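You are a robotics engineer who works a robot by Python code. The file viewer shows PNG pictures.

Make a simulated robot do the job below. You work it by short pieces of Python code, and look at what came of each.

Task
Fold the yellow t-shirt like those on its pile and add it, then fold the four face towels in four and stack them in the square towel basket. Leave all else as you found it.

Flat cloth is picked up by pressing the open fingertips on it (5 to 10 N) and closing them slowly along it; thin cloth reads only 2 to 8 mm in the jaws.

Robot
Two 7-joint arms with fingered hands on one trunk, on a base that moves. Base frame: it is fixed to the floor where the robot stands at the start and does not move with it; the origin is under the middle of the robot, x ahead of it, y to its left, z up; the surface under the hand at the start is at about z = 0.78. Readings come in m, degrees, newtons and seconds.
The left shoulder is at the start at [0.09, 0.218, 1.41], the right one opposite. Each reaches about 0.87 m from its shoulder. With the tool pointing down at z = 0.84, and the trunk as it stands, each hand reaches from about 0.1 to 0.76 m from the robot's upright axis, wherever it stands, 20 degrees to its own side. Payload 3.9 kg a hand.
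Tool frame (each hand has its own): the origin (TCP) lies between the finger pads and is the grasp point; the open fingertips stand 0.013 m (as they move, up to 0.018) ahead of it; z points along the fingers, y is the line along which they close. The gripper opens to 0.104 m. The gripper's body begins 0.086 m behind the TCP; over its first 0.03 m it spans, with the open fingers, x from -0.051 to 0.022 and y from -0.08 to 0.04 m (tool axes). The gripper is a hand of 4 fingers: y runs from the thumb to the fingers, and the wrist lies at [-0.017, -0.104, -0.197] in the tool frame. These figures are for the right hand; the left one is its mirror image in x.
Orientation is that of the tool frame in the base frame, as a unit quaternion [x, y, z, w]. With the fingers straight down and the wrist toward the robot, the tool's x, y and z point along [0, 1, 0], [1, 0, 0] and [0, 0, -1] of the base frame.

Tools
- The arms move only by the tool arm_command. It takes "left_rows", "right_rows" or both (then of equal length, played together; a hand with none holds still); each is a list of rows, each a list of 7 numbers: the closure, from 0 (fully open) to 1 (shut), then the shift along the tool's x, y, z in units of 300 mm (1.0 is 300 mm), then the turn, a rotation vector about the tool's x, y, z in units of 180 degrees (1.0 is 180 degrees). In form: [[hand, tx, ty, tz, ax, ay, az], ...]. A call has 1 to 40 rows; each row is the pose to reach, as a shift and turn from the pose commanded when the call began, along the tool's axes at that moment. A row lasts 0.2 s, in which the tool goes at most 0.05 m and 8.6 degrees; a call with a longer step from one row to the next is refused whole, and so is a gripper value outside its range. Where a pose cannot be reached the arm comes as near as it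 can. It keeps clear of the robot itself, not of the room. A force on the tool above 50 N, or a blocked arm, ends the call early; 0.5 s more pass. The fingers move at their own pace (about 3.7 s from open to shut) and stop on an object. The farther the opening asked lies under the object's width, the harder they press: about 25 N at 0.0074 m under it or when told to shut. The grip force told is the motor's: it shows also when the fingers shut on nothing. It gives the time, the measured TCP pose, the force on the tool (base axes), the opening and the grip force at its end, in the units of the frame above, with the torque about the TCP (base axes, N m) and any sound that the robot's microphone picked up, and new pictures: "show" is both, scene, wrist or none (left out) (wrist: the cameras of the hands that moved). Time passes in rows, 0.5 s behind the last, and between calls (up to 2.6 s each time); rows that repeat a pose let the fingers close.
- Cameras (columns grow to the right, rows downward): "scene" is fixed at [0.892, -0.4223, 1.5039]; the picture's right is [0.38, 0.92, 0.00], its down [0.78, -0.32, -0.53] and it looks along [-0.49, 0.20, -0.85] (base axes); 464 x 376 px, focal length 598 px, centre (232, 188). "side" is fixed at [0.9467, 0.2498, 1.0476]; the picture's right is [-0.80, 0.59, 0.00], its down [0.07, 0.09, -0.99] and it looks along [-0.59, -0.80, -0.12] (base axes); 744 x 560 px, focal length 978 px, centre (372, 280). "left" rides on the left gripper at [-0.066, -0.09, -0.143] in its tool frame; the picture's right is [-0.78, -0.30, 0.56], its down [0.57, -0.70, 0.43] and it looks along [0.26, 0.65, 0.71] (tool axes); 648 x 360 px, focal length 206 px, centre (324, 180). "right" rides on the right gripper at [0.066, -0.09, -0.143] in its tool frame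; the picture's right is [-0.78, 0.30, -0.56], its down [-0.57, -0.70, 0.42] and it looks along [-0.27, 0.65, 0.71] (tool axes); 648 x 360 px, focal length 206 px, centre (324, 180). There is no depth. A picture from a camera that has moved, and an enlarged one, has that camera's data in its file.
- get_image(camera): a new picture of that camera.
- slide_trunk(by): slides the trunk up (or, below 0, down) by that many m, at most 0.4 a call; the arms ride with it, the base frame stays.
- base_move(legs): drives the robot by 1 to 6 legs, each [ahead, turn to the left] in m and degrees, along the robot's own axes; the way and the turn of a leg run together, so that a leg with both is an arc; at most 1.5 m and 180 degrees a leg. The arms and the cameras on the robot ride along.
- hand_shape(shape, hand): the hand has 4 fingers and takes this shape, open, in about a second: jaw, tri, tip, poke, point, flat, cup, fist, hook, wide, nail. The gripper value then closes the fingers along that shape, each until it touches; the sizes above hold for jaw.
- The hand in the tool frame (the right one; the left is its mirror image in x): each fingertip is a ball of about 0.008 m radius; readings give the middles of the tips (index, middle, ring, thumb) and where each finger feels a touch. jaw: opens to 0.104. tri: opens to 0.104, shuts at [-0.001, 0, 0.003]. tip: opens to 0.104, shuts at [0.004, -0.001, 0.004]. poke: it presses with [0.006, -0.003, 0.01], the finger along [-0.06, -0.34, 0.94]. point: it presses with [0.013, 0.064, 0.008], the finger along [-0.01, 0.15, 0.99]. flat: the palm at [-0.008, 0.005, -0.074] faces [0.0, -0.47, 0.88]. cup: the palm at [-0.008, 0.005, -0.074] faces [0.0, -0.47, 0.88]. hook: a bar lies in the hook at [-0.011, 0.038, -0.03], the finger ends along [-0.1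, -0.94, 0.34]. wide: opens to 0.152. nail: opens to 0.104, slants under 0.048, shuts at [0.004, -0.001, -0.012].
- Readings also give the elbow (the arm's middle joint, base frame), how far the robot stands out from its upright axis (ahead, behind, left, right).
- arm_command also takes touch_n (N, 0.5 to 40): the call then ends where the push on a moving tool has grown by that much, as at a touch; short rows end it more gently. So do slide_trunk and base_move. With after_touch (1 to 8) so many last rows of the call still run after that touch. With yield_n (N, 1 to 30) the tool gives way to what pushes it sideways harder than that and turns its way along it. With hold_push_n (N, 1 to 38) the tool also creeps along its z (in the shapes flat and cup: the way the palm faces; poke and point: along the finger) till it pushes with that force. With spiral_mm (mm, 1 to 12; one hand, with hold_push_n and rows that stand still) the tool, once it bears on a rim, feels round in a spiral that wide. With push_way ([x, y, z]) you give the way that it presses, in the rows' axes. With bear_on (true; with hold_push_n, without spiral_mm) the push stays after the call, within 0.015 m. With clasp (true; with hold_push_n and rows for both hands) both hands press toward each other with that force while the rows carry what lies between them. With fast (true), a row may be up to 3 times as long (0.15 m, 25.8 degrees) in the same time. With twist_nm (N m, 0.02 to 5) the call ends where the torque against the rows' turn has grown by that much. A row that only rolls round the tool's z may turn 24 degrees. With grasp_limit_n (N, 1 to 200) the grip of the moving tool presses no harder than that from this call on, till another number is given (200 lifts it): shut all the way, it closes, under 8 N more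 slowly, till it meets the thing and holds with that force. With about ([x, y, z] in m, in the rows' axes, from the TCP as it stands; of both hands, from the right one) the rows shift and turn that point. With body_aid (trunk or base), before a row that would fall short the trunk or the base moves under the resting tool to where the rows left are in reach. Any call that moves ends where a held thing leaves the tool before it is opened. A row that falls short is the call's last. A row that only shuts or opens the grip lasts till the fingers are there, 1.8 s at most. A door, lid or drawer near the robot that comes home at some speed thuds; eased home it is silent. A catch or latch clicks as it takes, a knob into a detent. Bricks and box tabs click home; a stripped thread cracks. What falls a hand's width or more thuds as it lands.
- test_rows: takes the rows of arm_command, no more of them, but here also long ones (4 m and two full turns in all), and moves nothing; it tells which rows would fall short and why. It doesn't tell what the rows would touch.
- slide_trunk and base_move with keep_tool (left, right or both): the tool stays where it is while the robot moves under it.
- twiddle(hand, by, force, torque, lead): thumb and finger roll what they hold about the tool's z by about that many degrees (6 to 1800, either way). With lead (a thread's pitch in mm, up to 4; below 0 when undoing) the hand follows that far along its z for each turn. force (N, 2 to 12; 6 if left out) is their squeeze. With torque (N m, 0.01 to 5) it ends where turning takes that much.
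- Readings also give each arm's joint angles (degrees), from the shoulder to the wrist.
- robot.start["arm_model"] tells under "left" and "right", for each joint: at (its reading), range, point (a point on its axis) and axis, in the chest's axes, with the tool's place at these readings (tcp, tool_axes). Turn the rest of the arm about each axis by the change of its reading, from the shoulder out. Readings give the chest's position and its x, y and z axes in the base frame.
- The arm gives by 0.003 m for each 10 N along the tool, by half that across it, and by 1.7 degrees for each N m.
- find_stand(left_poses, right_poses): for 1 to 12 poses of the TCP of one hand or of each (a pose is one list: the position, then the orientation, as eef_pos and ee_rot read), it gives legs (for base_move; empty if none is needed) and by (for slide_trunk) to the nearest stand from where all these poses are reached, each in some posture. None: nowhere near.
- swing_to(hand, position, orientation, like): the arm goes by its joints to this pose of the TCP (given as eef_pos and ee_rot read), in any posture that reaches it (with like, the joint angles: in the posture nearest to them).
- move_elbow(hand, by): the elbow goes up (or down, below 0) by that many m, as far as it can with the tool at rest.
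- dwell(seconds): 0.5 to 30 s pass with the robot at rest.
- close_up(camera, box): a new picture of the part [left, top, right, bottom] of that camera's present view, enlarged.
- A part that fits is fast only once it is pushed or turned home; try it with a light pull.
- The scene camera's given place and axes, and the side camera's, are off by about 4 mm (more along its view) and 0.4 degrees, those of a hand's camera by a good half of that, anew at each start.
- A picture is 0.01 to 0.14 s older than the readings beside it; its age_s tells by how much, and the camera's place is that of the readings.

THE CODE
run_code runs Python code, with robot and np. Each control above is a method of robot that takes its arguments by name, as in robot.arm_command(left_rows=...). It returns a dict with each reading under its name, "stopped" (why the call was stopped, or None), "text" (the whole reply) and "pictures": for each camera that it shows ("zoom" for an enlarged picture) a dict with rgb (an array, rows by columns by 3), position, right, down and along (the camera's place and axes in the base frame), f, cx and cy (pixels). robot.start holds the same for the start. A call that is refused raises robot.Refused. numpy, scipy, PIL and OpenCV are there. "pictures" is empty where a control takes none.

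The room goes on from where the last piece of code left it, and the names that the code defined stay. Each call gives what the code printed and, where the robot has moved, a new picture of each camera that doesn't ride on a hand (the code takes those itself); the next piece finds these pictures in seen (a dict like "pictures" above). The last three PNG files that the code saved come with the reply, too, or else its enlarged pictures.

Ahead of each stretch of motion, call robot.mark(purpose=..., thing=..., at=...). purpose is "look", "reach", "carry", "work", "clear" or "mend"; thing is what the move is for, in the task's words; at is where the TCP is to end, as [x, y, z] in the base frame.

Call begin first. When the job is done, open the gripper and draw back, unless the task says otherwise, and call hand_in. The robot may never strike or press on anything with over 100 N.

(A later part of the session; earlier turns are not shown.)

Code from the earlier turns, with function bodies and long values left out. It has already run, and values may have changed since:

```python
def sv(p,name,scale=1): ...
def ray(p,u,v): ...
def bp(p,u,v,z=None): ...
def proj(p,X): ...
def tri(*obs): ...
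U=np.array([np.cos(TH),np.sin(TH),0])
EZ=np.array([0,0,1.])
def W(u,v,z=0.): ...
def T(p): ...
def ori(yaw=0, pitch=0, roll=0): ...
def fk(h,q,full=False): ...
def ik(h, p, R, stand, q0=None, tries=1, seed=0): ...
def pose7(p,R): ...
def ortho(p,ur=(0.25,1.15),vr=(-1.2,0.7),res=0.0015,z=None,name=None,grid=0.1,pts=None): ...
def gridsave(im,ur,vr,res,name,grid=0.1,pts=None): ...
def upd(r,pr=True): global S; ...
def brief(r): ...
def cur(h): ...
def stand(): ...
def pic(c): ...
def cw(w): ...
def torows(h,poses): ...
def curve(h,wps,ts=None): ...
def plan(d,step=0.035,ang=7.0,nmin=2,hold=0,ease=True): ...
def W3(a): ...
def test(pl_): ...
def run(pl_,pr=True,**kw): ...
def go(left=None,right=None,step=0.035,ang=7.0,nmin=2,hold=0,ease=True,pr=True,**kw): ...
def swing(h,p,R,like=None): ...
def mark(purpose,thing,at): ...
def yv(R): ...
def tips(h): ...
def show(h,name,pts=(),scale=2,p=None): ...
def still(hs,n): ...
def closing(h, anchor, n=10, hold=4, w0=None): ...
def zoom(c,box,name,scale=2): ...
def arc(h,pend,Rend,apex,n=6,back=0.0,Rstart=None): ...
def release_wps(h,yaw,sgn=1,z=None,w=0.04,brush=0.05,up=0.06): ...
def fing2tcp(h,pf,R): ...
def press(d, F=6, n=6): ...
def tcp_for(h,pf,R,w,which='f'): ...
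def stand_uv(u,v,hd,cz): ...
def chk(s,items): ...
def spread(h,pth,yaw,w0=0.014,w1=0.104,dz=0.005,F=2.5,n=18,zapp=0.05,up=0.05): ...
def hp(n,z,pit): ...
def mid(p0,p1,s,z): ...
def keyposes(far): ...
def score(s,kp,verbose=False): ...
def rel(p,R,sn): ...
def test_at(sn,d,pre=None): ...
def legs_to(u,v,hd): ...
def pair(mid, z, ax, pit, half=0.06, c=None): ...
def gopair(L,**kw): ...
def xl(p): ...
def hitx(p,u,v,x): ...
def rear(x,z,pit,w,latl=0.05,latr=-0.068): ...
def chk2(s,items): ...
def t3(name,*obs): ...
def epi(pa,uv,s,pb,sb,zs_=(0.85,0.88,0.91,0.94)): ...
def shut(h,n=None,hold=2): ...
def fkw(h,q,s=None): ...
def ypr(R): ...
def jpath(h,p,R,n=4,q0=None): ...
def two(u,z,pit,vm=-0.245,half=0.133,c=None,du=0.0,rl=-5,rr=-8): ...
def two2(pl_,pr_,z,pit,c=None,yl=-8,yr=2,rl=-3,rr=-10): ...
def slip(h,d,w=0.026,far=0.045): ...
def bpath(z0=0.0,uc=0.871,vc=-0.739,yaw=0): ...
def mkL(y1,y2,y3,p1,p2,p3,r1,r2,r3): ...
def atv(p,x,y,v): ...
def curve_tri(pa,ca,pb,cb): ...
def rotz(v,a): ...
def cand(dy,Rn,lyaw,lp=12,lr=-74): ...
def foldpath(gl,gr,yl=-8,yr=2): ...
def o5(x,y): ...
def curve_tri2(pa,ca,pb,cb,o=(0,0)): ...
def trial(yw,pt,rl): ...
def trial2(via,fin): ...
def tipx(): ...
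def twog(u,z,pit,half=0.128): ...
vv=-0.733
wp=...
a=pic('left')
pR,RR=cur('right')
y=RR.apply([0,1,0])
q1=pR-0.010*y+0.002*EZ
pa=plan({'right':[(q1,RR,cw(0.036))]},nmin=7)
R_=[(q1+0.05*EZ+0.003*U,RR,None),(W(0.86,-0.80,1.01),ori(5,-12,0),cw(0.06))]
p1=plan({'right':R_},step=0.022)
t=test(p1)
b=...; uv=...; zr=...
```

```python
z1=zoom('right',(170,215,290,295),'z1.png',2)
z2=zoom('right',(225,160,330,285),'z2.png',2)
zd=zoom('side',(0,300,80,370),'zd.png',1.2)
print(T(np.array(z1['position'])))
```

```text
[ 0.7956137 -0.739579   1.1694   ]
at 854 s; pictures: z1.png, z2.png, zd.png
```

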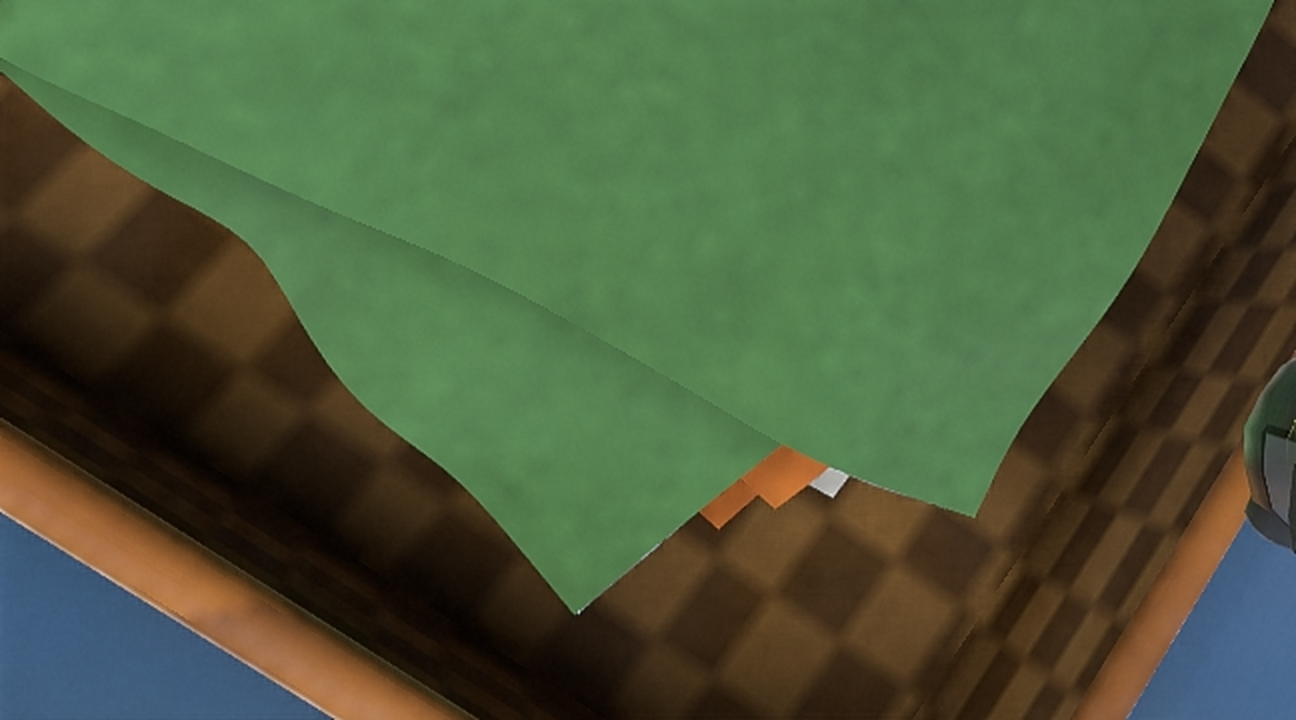

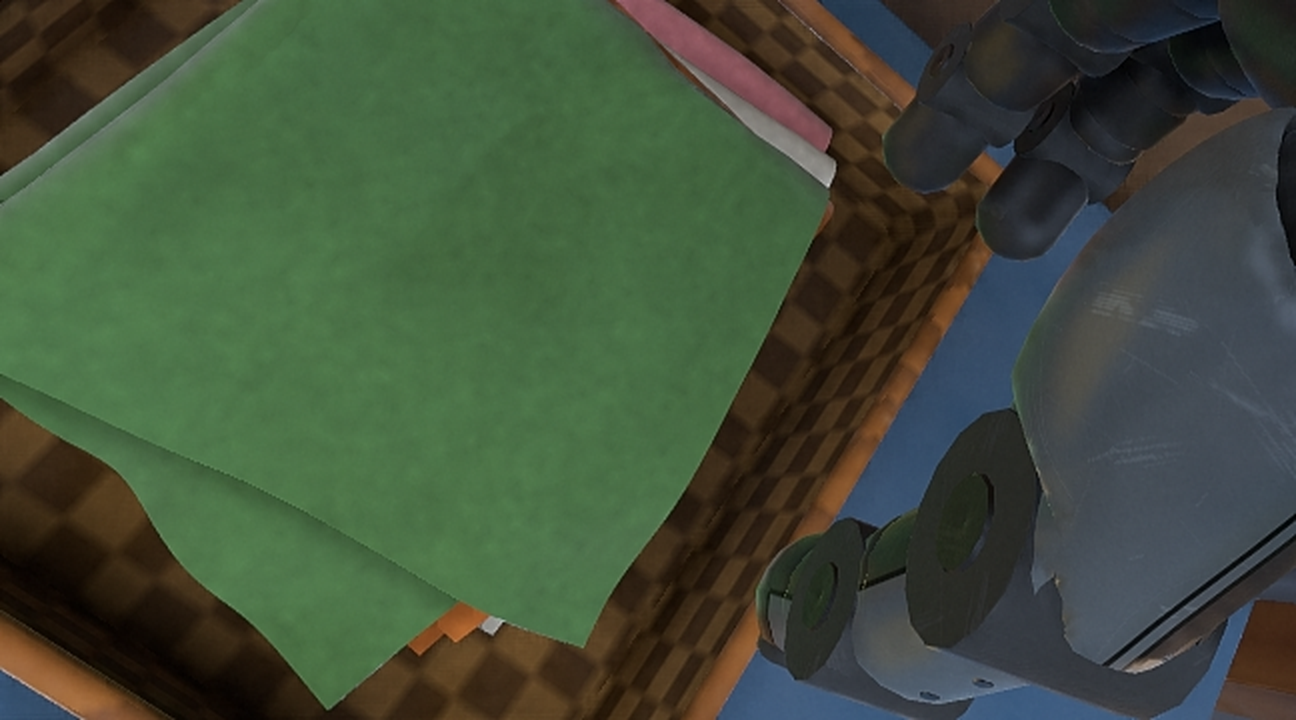

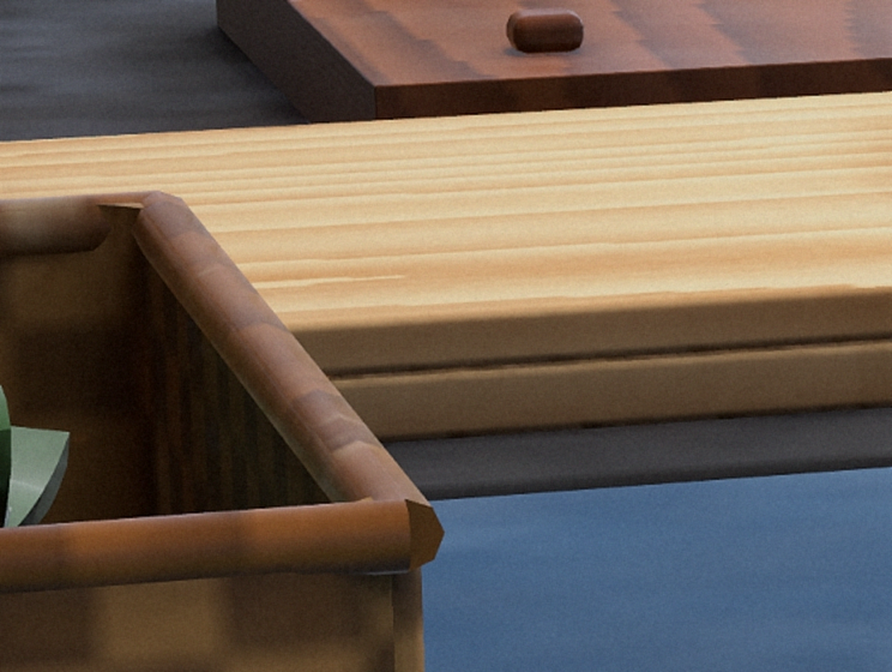

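```python
t3('corner2',(z1,579,613,2),(zd,68,432,1.2))
zr0=zr;b0=b
Rd=ori(5,0,0)
R_=[(W(0.848,-0.775,0.93),ori(5,-3,0),cw(0.03)),(W(0.846,-0.771,0.893),Rd,cw(0.022))]
p1=plan({'right':R_},step=0.02);t=test(p1);print(t[:100])
if t.startswith('every'):
    mark('mend','green face towel',W(0.846,-0.771,0.862))
    r=run(p1)
    b1=pic('right');sv(b1,'r1.png',2)
    r=go(right=[(W(0.846,-0.771,0.852),Rd,None)],step=0.004,ease=False,touch_n=2.2)
    print(r['text'][:900])
    b=pic('right');sv(b,'r.png',2)
    ortho(b,ur=(0.72,1.0),vr=(-0.88,-0.60),res=0.0004,z=0.852,name='or.png',grid=0.02);
```

```text
corner2 [ 0.771 -0.788  0.838] 12.2
every row is in reach
right fingertips at the last pose, as now bent (base frame): [[0.738, -0.899, 
t=855.7 stop=None
 l uvz=[0.6916 0.0249 0.97  ] F=[-0.4  0.2  0.4] w=0.0976 g=0.1 q=[-18  68   3 134  54 -57  35]
 r uvz=[ 0.8462 -0.7706  0.893 ] F=[-0.1  0.1  0.4] w=0.0220 g=0.1 q=[  79   82 -116   86   92  -12   21]
t=858.1 stop=stopped in row 10 (right hand): the force on the tool changed by as much as was asked; the commanded pose now lies on the row's line, as far along as the tool got
 l uvz=[0.6914 0.025  0.9701] F=[-0.5  0.   0.2] w=0.0976 g=0.1 q=[-18  68   3 134  54 -57  35]
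 r uvz=[ 0.8459 -0.771   0.8656] F=[-0.5  0.   2.6] w=0.0205 g=0.1 q=[  73   80 -113   84   85   -9   26]
  off right [-0.0001 -0.      0.0136] 0.3
t: 858.1
left_eef_pos: [0.6852, -0.0954, 0.9701]
left_ee_rot: [0.791, 0.606, -0.069, 0.052]
left_force: [-0.5, 0.0, 0.2]
left_torque: [0.0, -0.04, 0.05]
left_width: 0.0976
left_grasp_force: 0.1
left_shape: jaw
left_fingertips: [[-0.0122, 0.0532, 0.0052], [0.0108, 0.0578, 0.0042], [0.0353, 0.0581, 0.0013], [-0.0007, -0.0582, 0.0017]]
left_joint angles: [-18.1, 68.2, 3.1, 133.7, 53.8, -56.7, 34.7]
left_elbow: [0.29, 0.151, 1.1419]
right_eef_pos: [0.6992, -0.9062, 0.8656]
right_ee_rot: [0.737, 0.676, 0.002, 0.002]
right_force: [-0.5, 0.0, 2.6]
right_torque: [-0.02, 0.03, 0.01]
right_width: 0.0205
right_grasp_force: 0.1
right_shape: tri
right_fingertips: [[0.0081, 0.0185, 0.0039], [-0.0109, 0.0183, 0.0038], [-0.0288, -0.0063, -0.0537], [-0.0006, -0.0193, 0.0027]]
right_joint angles: [72.7, 79.6, -113.4, 83.9, 84.9, -9.1, 26.1]
right_elbow: [0.327, -0.83, 1.2781]
right joints allow a turn abo
at 858 s; pictures: scene, side, r1.png, r.png, or.png
```

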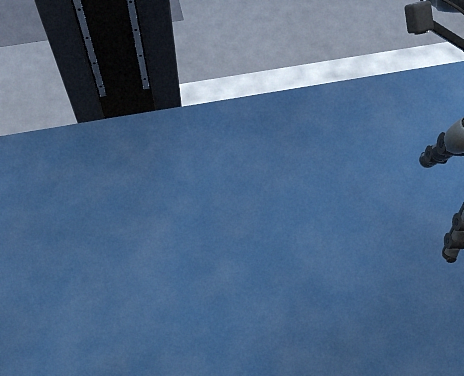

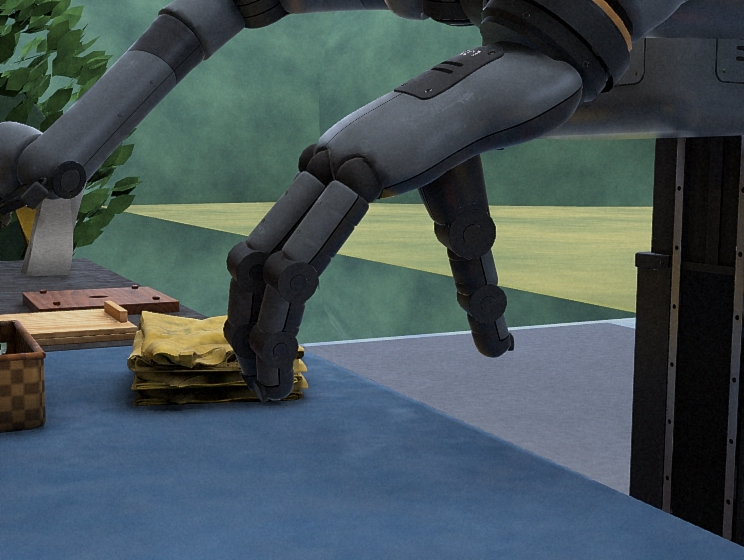

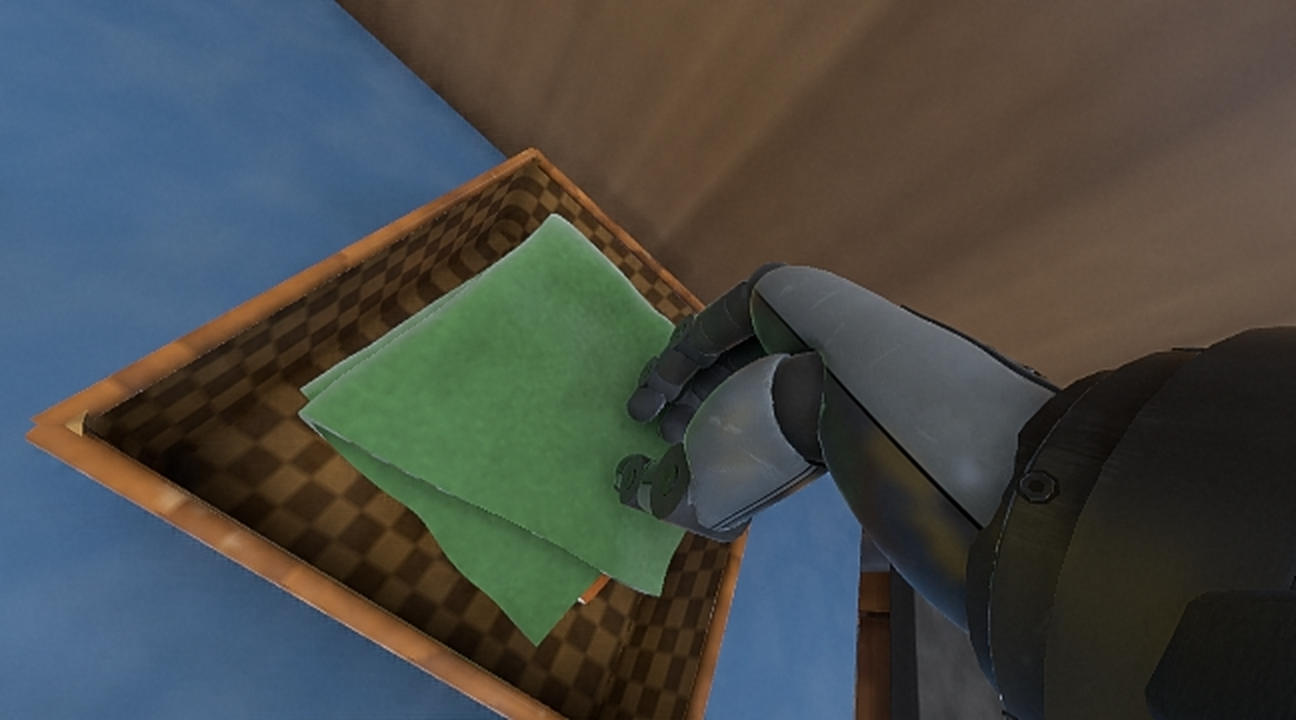

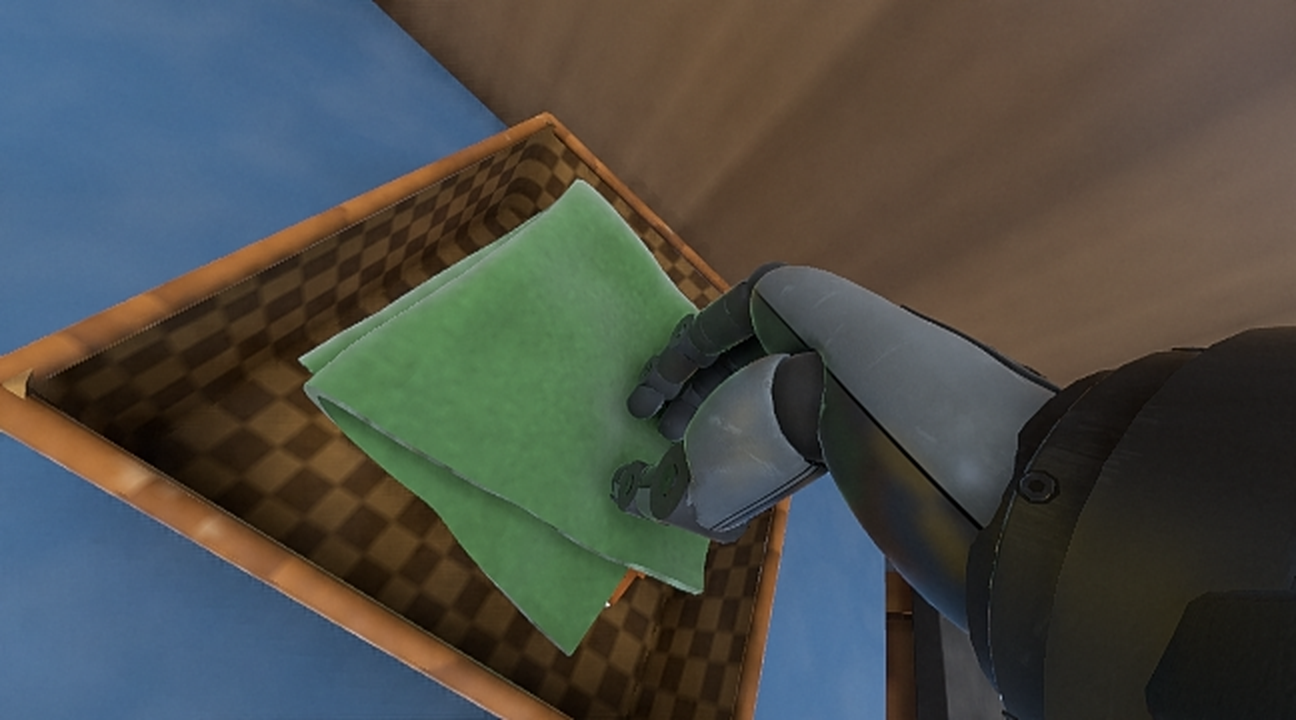

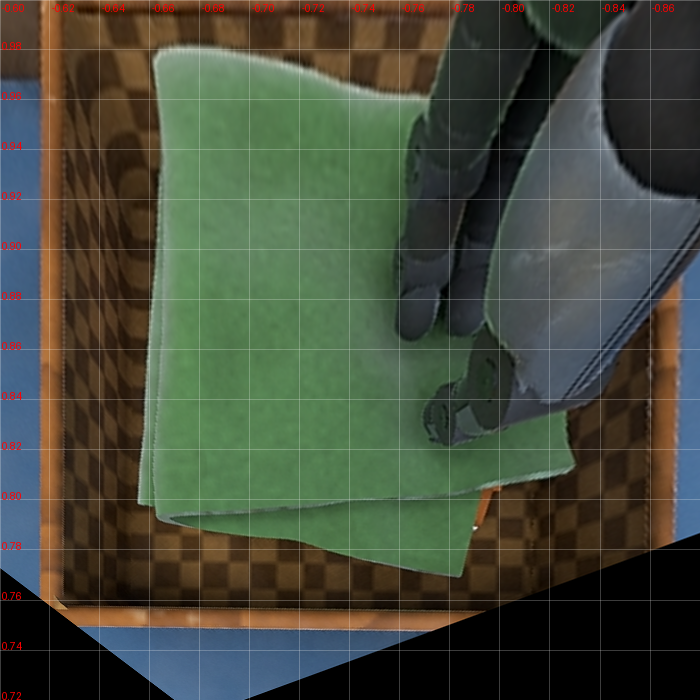

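```python
pR,RR=cur('right')
mark('mend','green face towel',W(0.826,-0.751,0.866))
r=go(right=[(W(0.836,-0.761,0.8658),ori(0,0,0),None)],step=0.004,ang=2)
b=pic('right');sv(b,'r.png',2)
ortho(b,ur=(0.72,1.0),vr=(-0.88,-0.60),res=0.0004,z=0.852,name='or.png',grid=0.02);
```

```text
t=859.6 stop=None
 l uvz=[0.6915 0.0251 0.9701] F=[-0.4  0.1  0.3] w=0.0976 g=0.1 q=[-18  68   3 134  54 -57  35]
 r uvz=[ 0.8369 -0.7608  0.8663] F=[ 0.7 -1.2  2.4] w=0.0227 g=0.1 q=[  64   83 -105   88   57  -13   53]
at 860 s; pictures: scene, side, r.png, or.png
```

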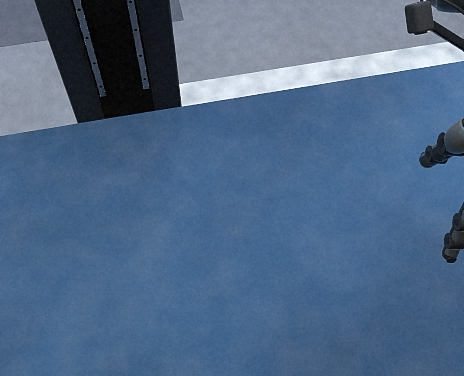

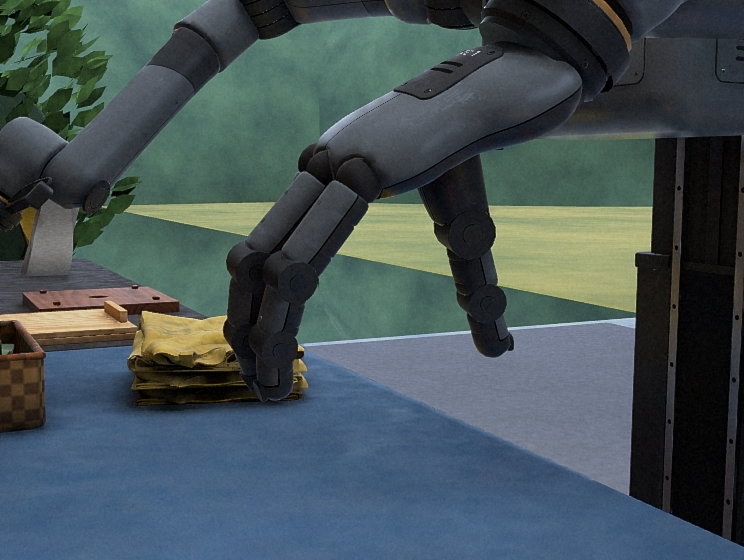

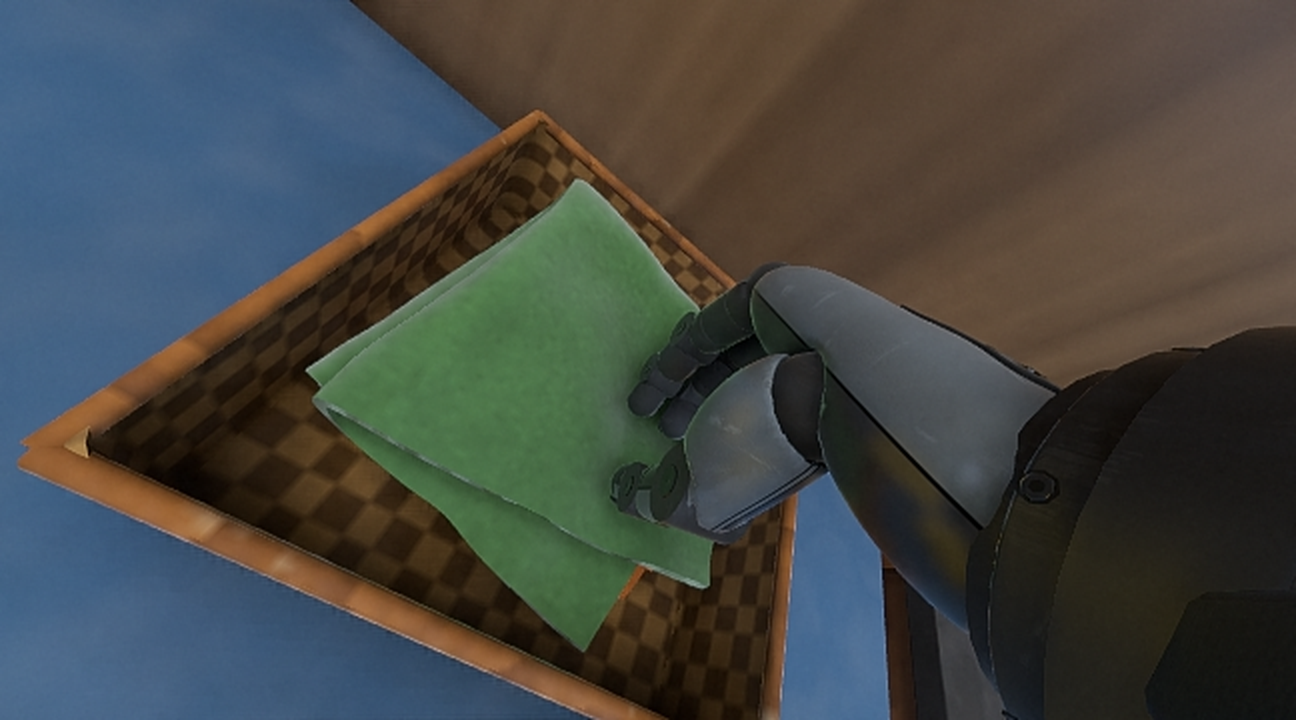

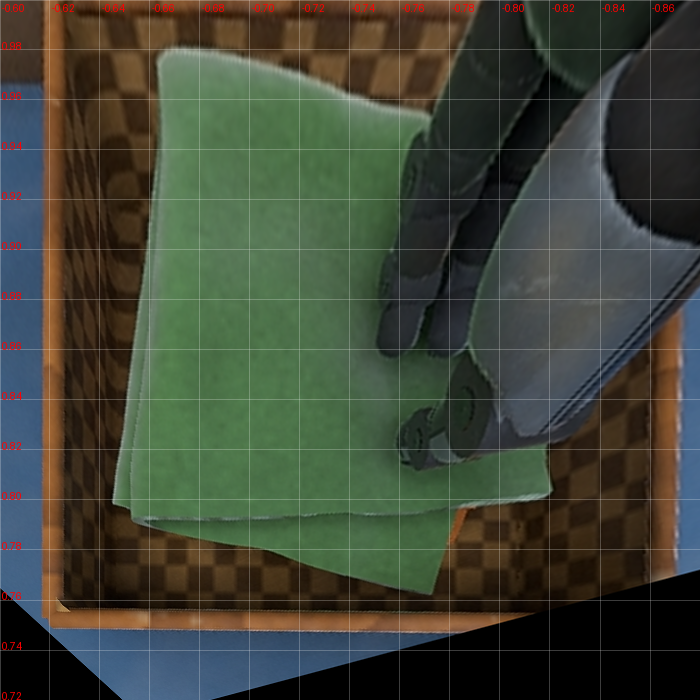

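```python
mark('mend','green face towel',W(0.846,-0.771,0.90))
p1=plan({'right':[(W(0.8475,-0.7725,0.8658),ori(5.5,0,0),None)]},step=0.005,ang=2.5)
r=run(p1)
b2=pic('right')
p1=plan({'right':[(W(0.847,-0.774,0.885),ori(6,2,0),None),(W(0.838,-0.80,0.915),ori(10,14,0),cw(0.05))]},step=0.015,ang=4);t=test(p1);print(t[:100])
if t.startswith('every'):
    r=run(p1)
b=pic('right');sv(b,'r.png',2)
ortho(b2,ur=(0.72,1.0),vr=(-0.88,-0.60),res=0.0004,z=0.852,name='or2.png',grid=0.02);
ortho(b,ur=(0.72,1.0),vr=(-0.88,-0.60),res=0.0004,z=0.852,name='or.png',grid=0.02);
```

```text
t=861.1 stop=None
 l uvz=[0.6913 0.025  0.9702] F=[-0.3  0.2  0. ] w=0.0976 g=0.0 q=[-18  68   3 134  54 -57  35]
 r uvz=[ 0.846  -0.7718  0.8647] F=[-0.9  0.9  2.9] w=0.0209 g=0.0 q=[  73   79 -112   82   95  -10   16]
every row is in reach
right fingertips at the last pose, as now bent (base frame): [[0.705, -0.926, 
t=862.8 stop=None
 l uvz=[0.6915 0.0248 0.9701] F=[-0.6 -0.1  0. ] w=0.0976 g=0.0 q=[-18  68   3 134  54 -57  35]
 r uvz=[ 0.8391 -0.8     0.9147] F=[-0.5 -0.1  0.2] w=0.0475 g=0.0 q=[  76   89 -121   89   77   10   27]
at 863 s; pictures: scene, side, r.png, or2.png, or.png
```

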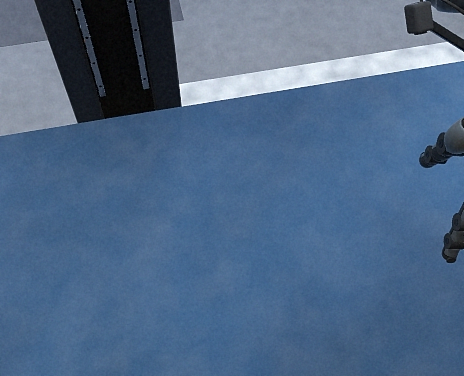

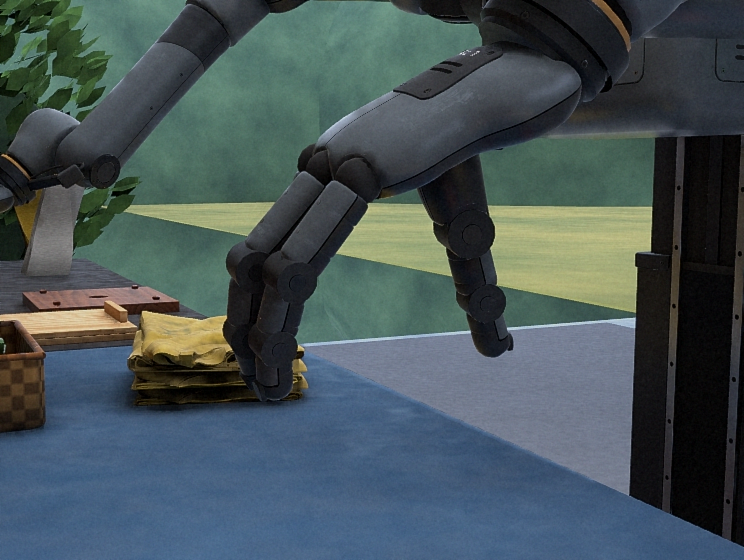

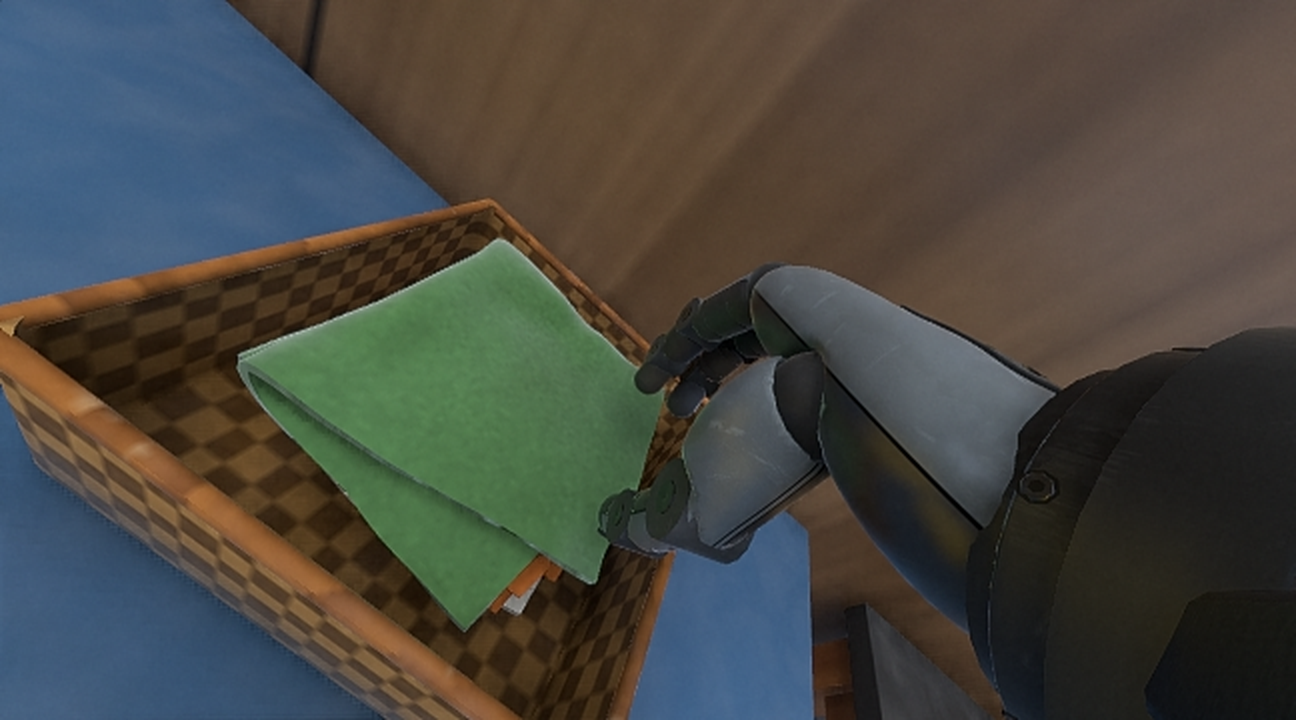

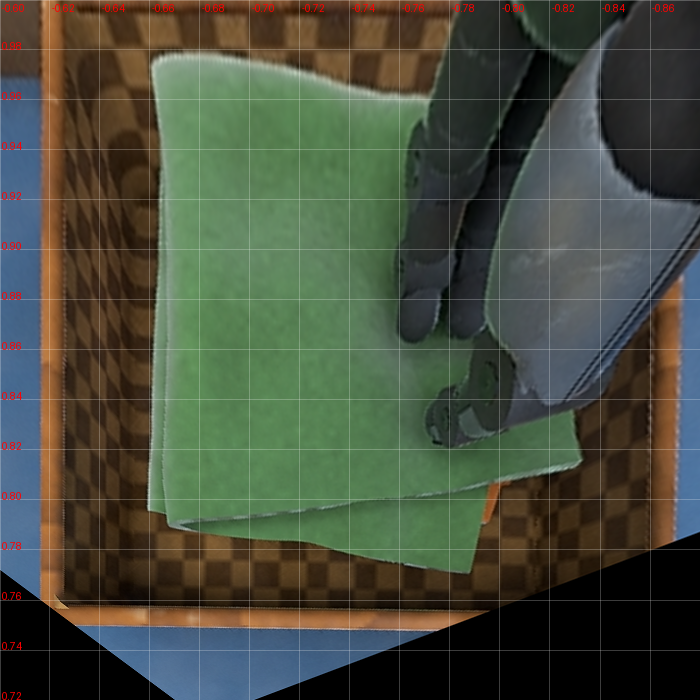

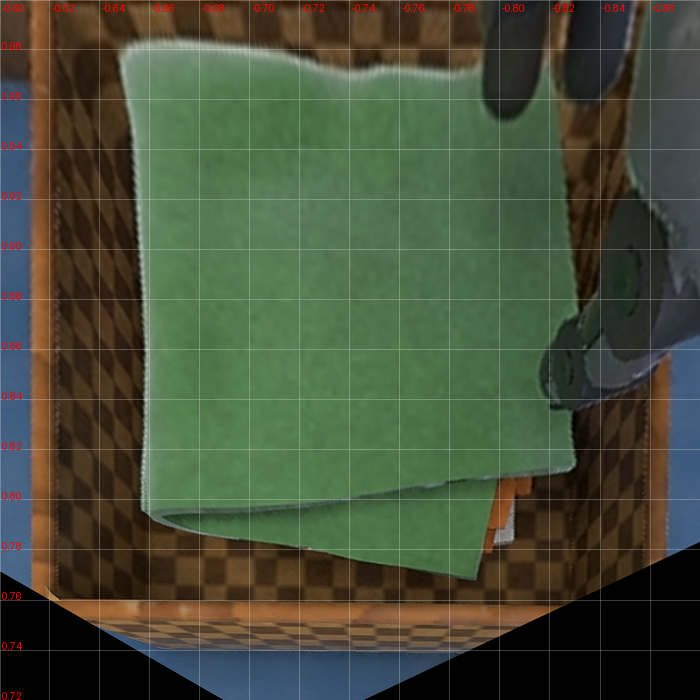

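```python
zc=zoom('right',(215,225,345,325),'zc.png',2)
t3('top corner b0+b1',(zr0,740,504,2),(b1,660,596,2))
t3('top corner b0+b',(zr0,740,504,2),(b,596,581,2))
t3('2nd corner b0+b1',(zr0,616,534,2),(b1,537,645,2))
t3('2nd corner b0+b',(zr0,616,534,2),(b,466,629,2))
t3('far left b0+b',(zr0,657,123,2),(b,499,239,2))
t3('near left b0+b',(zr0,404,342,2),(b,243,366,2))
t3('rim FL',(zr0,657,28,2),(b,489,201,2))
print(np.round([T(x) for x in tips('right')],3), T(np.array(b['position'])))
```

```text
top corner b0+b1 [ 0.812 -0.829  0.849] 0.5
top corner b0+b [ 0.812 -0.828  0.857] 0.7
2nd corner b0+b1 [ 0.772 -0.789  0.834] 0.5
2nd corner b0+b [ 0.773 -0.79   0.842] 2.3
far left b0+b [ 0.933 -0.669  0.882] 2.1
near left b0+b [ 0.792 -0.664  0.857] 0.3
rim FL [ 0.988 -0.627  0.865] 1.5
[[ 0.87  -0.784  0.919]
 [ 0.874 -0.805  0.92 ]
 [ 0.825 -0.832  0.965]
 [ 0.808 -0.806  0.904]] [ 0.70649431 -0.75590241  1.0317    ]
at 863 s; pictures: zc.png
```

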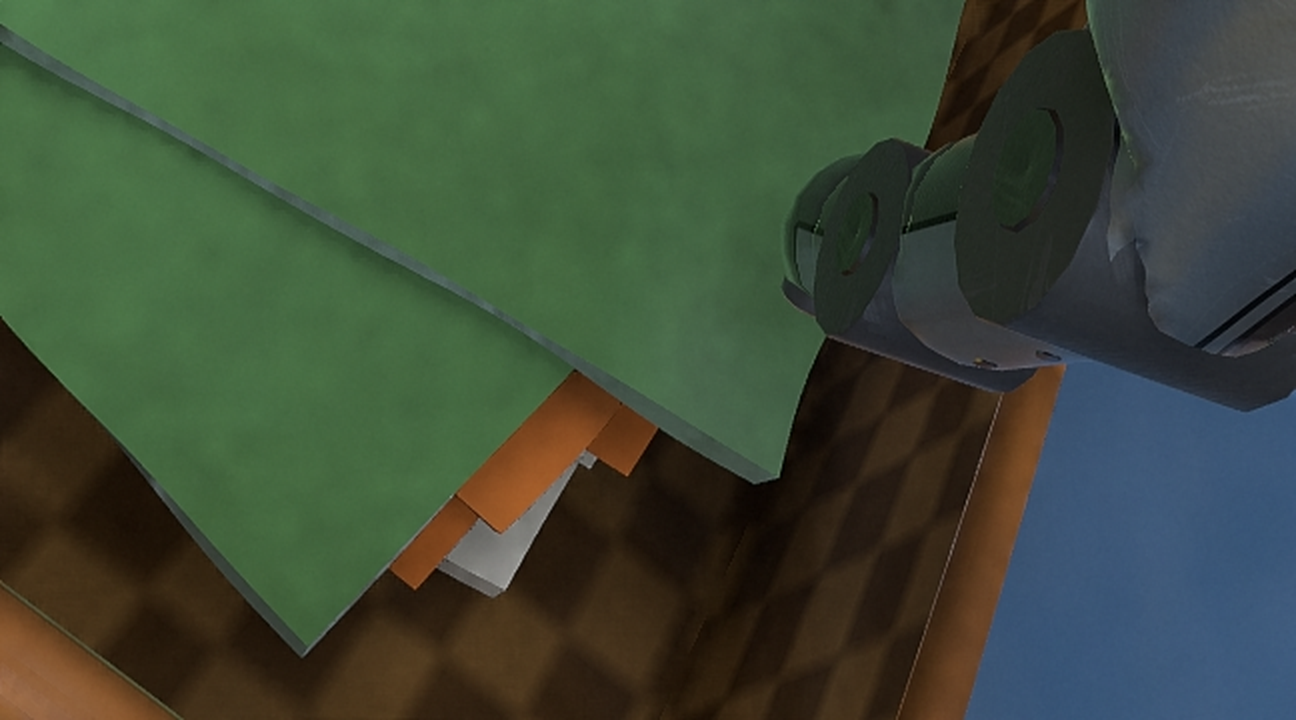

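```python
def at_thumb(u,v,z,R,w):
    return (W(u,v,z)-R.apply([0,-(w/2+0.0088),0.003]),R,cw(w))
Rt=ori(8,24,0)
A0=at_thumb(0.799,-0.819,0.872,Rt,0.05);A=at_thumb(0.799,-0.820,0.843,Rt,0.05)
p1=plan({'right':[A0,A]},step=0.010,ang=3.5);t=test(p1);print(t[:300])
if t.startswith('every'):
    mark('mend','green face towel',A[0])
    r=run(p1,touch_n=4)
    print(np.round([T(x) for x in tips('right')],3))
    b=pic('right');sv(b,'r.png',2);zc=zoom('right',(250,170,400,300),'zc.png',2)
```

```text
every row is in reach
right fingertips at the last pose, as now bent (base frame): [[0.706, -0.939, 0.869], [0.705, -0.96, 0.869], [0.644, -0.976, 0.906], [0.645, -0.947, 0.844]]
t=865.7 stop=None
 l uvz=[0.6917 0.0248 0.9701] F=[-0.4 -0.1  0. ] w=0.0976 g=0.0 q=[-18  68   3 134  54 -57  35]
 r uvz=[ 0.828  -0.816   0.8594] F=[-0.5 -0.5  0.9] w=0.0475 g=0.0 q=[  62   84 -114   84   97   25    8]
[[ 0.858 -0.802  0.87 ]
 [ 0.861 -0.823  0.87 ]
 [ 0.805 -0.848  0.906]
 [ 0.798 -0.819  0.843]]
at 866 s; pictures: scene, side, r.png, zc.png
```

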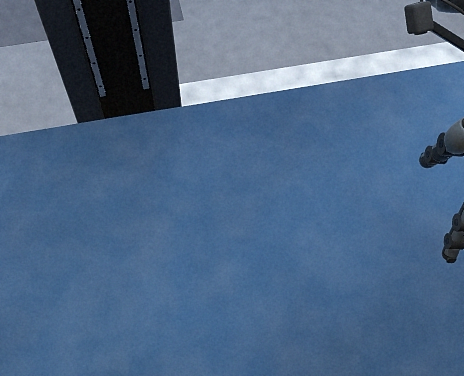

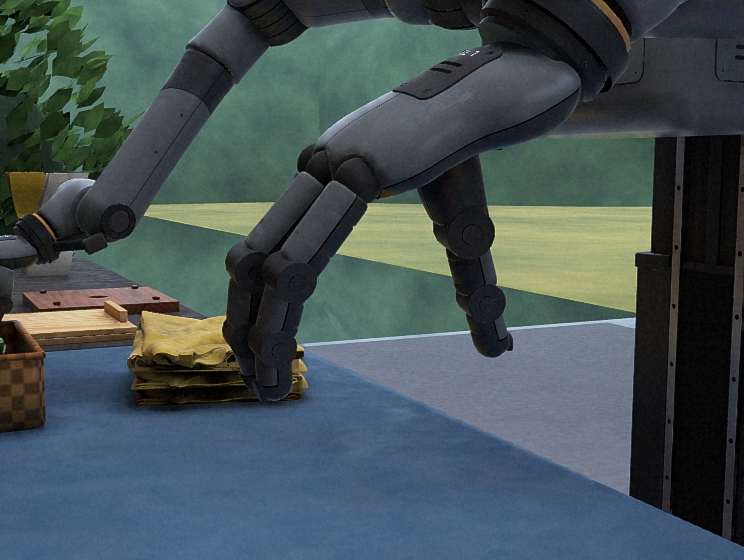

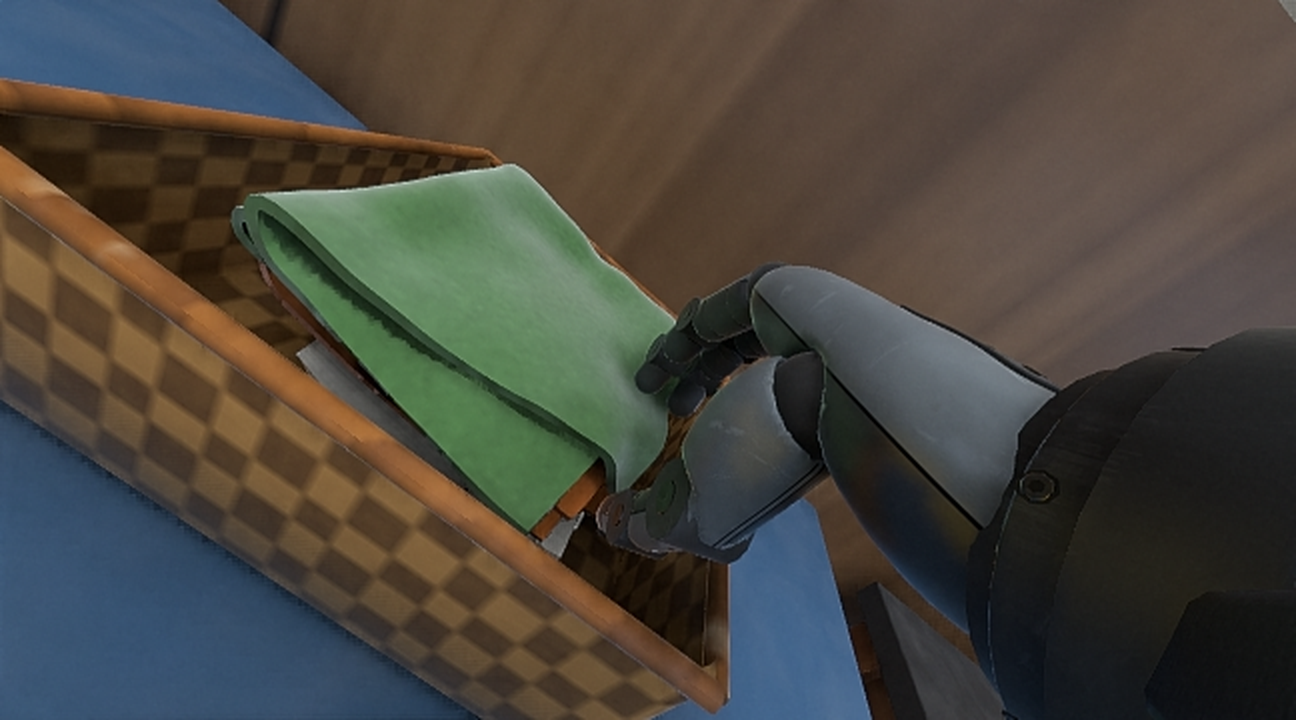

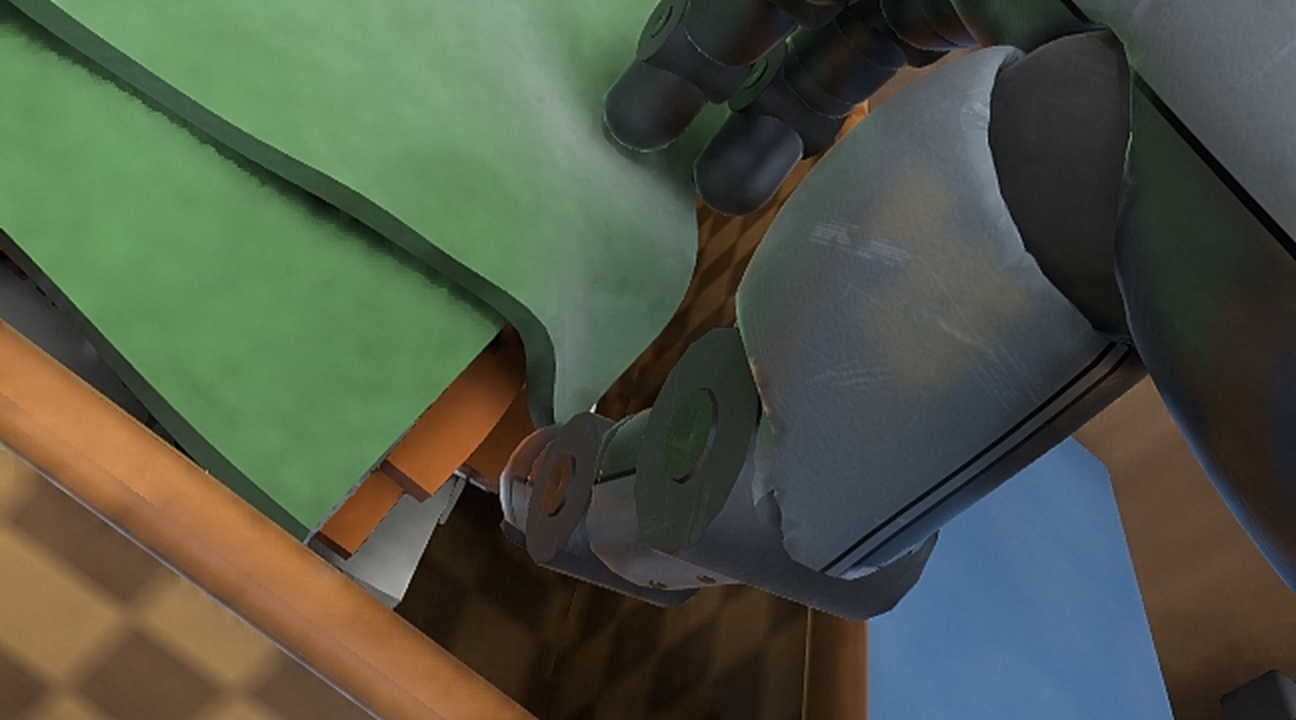

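```python
t3('orange top corner',(z1,773,510,2),(zc,423,498,2));t3('orange 2nd',(z1,720,528,2),(zc,347,558,2));t3('green2',(z1,579,613,2),(zc,308,538,2))
def onu(p,x,y,u0,s=2):
    o=np.array(p['position']);d=np.array(p['along'])+np.array(p['right'])*(x/s-p['cx'])/p['f']+np.array(p['down'])*(y/s-p['cy'])/p['f']
    k=(u0-o@U)/(d@U);return np.round(T(o+k*d),4)
for (x,y),u0 in [((200,118),0.800),((350,190),0.803),((450,255),0.805),((510,296),0.807),((545,335),0.809),((555,420),0.811)]: print('top edge',onu(zc,x,y,u0))
for (x,y),u0 in [((440,285),0.805),((500,318),0.807),((522,350),0.809),((527,420),0.811)]: print('under edge',onu(zc,x,y,u0))
for (x,y),u0 in [((500,330),0.812),((440,395),0.797)]: print('2nd right edge',onu(zc,x,y,u0))
for (x,y),u0 in [((522,380),0.815),((480,445),0.805)]: print('orange right edge',onu(zc,x,y,u0))
uv,_=proj(zc,tips('right'));print(uv*2)
print(robot.dwell(seconds=0.5).get('right_touch'))
```

```text
orange top corner [ 0.797 -0.806  0.831] 5.2
orange 2nd [ 0.791 -0.803  0.82 ] 5.6
green2 [ 0.772 -0.791  0.841] 11.3
top edge [ 0.8    -0.7522  0.8572]
top edge [ 0.803  -0.7726  0.8604]
top edge [ 0.805  -0.7884  0.8605]
top edge [ 0.807  -0.7986  0.8598]
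top edge [ 0.809  -0.8066  0.8567]
top edge [ 0.811  -0.8177  0.8442]
under edge [ 0.805  -0.7902  0.8556]
under edge [ 0.807  -0.7998  0.8558]
under edge [ 0.809  -0.8059  0.8522]
under edge [ 0.811  -0.8147  0.841 ]
2nd right edge [ 0.812  -0.8023  0.8503]
2nd right edge [ 0.797  -0.7991  0.8476]
orange right edge [ 0.815  -0.8109  0.843 ]
orange right edge [ 0.805  -0.8106  0.8374]
[[ 632.01980067  104.73980087]
 [ 726.00525393  170.20068961]
 [1027.65991203  328.8712468 ]
 [ 537.53497972  497.4788897 ]]
None
at 866 s; pictures: scene, side
```

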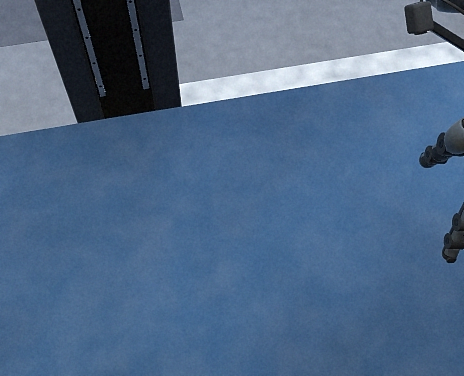

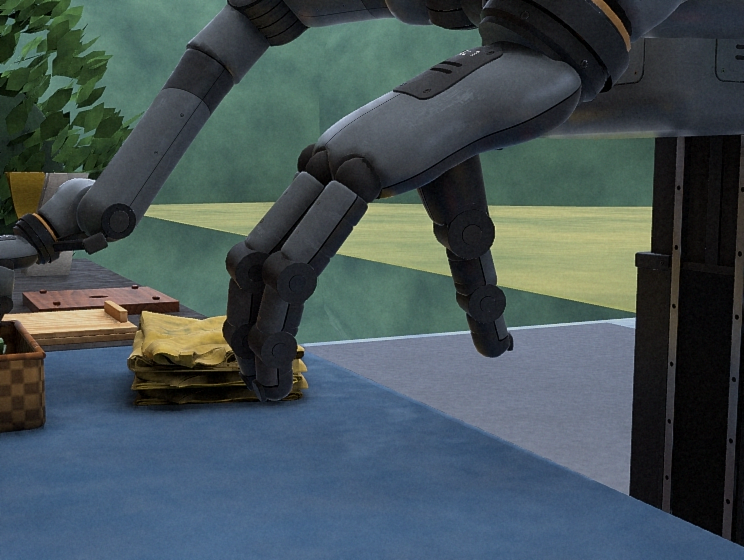

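```python
Rt=ori(6,27,0)
A=at_thumb(0.797,-0.816,0.8435,Rt,0.072)
p1=plan({'right':[A]},step=0.004,ang=1.5,nmin=5);t=test(p1);print(t[:60])
if t.startswith('every'):
    r=run(p1,touch_n=4)
    print(np.round([T(x) for x in tips('right')],3))
    b=pic('right');sv(b,'r.png',2);zc=zoom('right',(250,170,400,300),'zc.png',2);zd=zoom('side',(0,250,130,380),'zd.png',1.2)
```

```text
every row is in reach
right fingertips at the last pose, as 
t=867.7 stop=None
 l uvz=[0.6916 0.0248 0.9701] F=[-0.3  0.   0.3] w=0.0976 g=0.1 q=[-18  68   3 134  54 -57  35]
 r uvz=[ 0.8358 -0.8124  0.867 ] F=[-0.6 -0.1  0.3] w=0.0731 g=0.0 q=[  62   84 -112   85  104   27    0]
[[ 0.876 -0.797  0.884]
 [ 0.877 -0.82   0.883]
 [ 0.809 -0.844  0.912]
 [ 0.797 -0.817  0.844]]
at 868 s; pictures: scene, side, r.png, zc.png, zd.png
```

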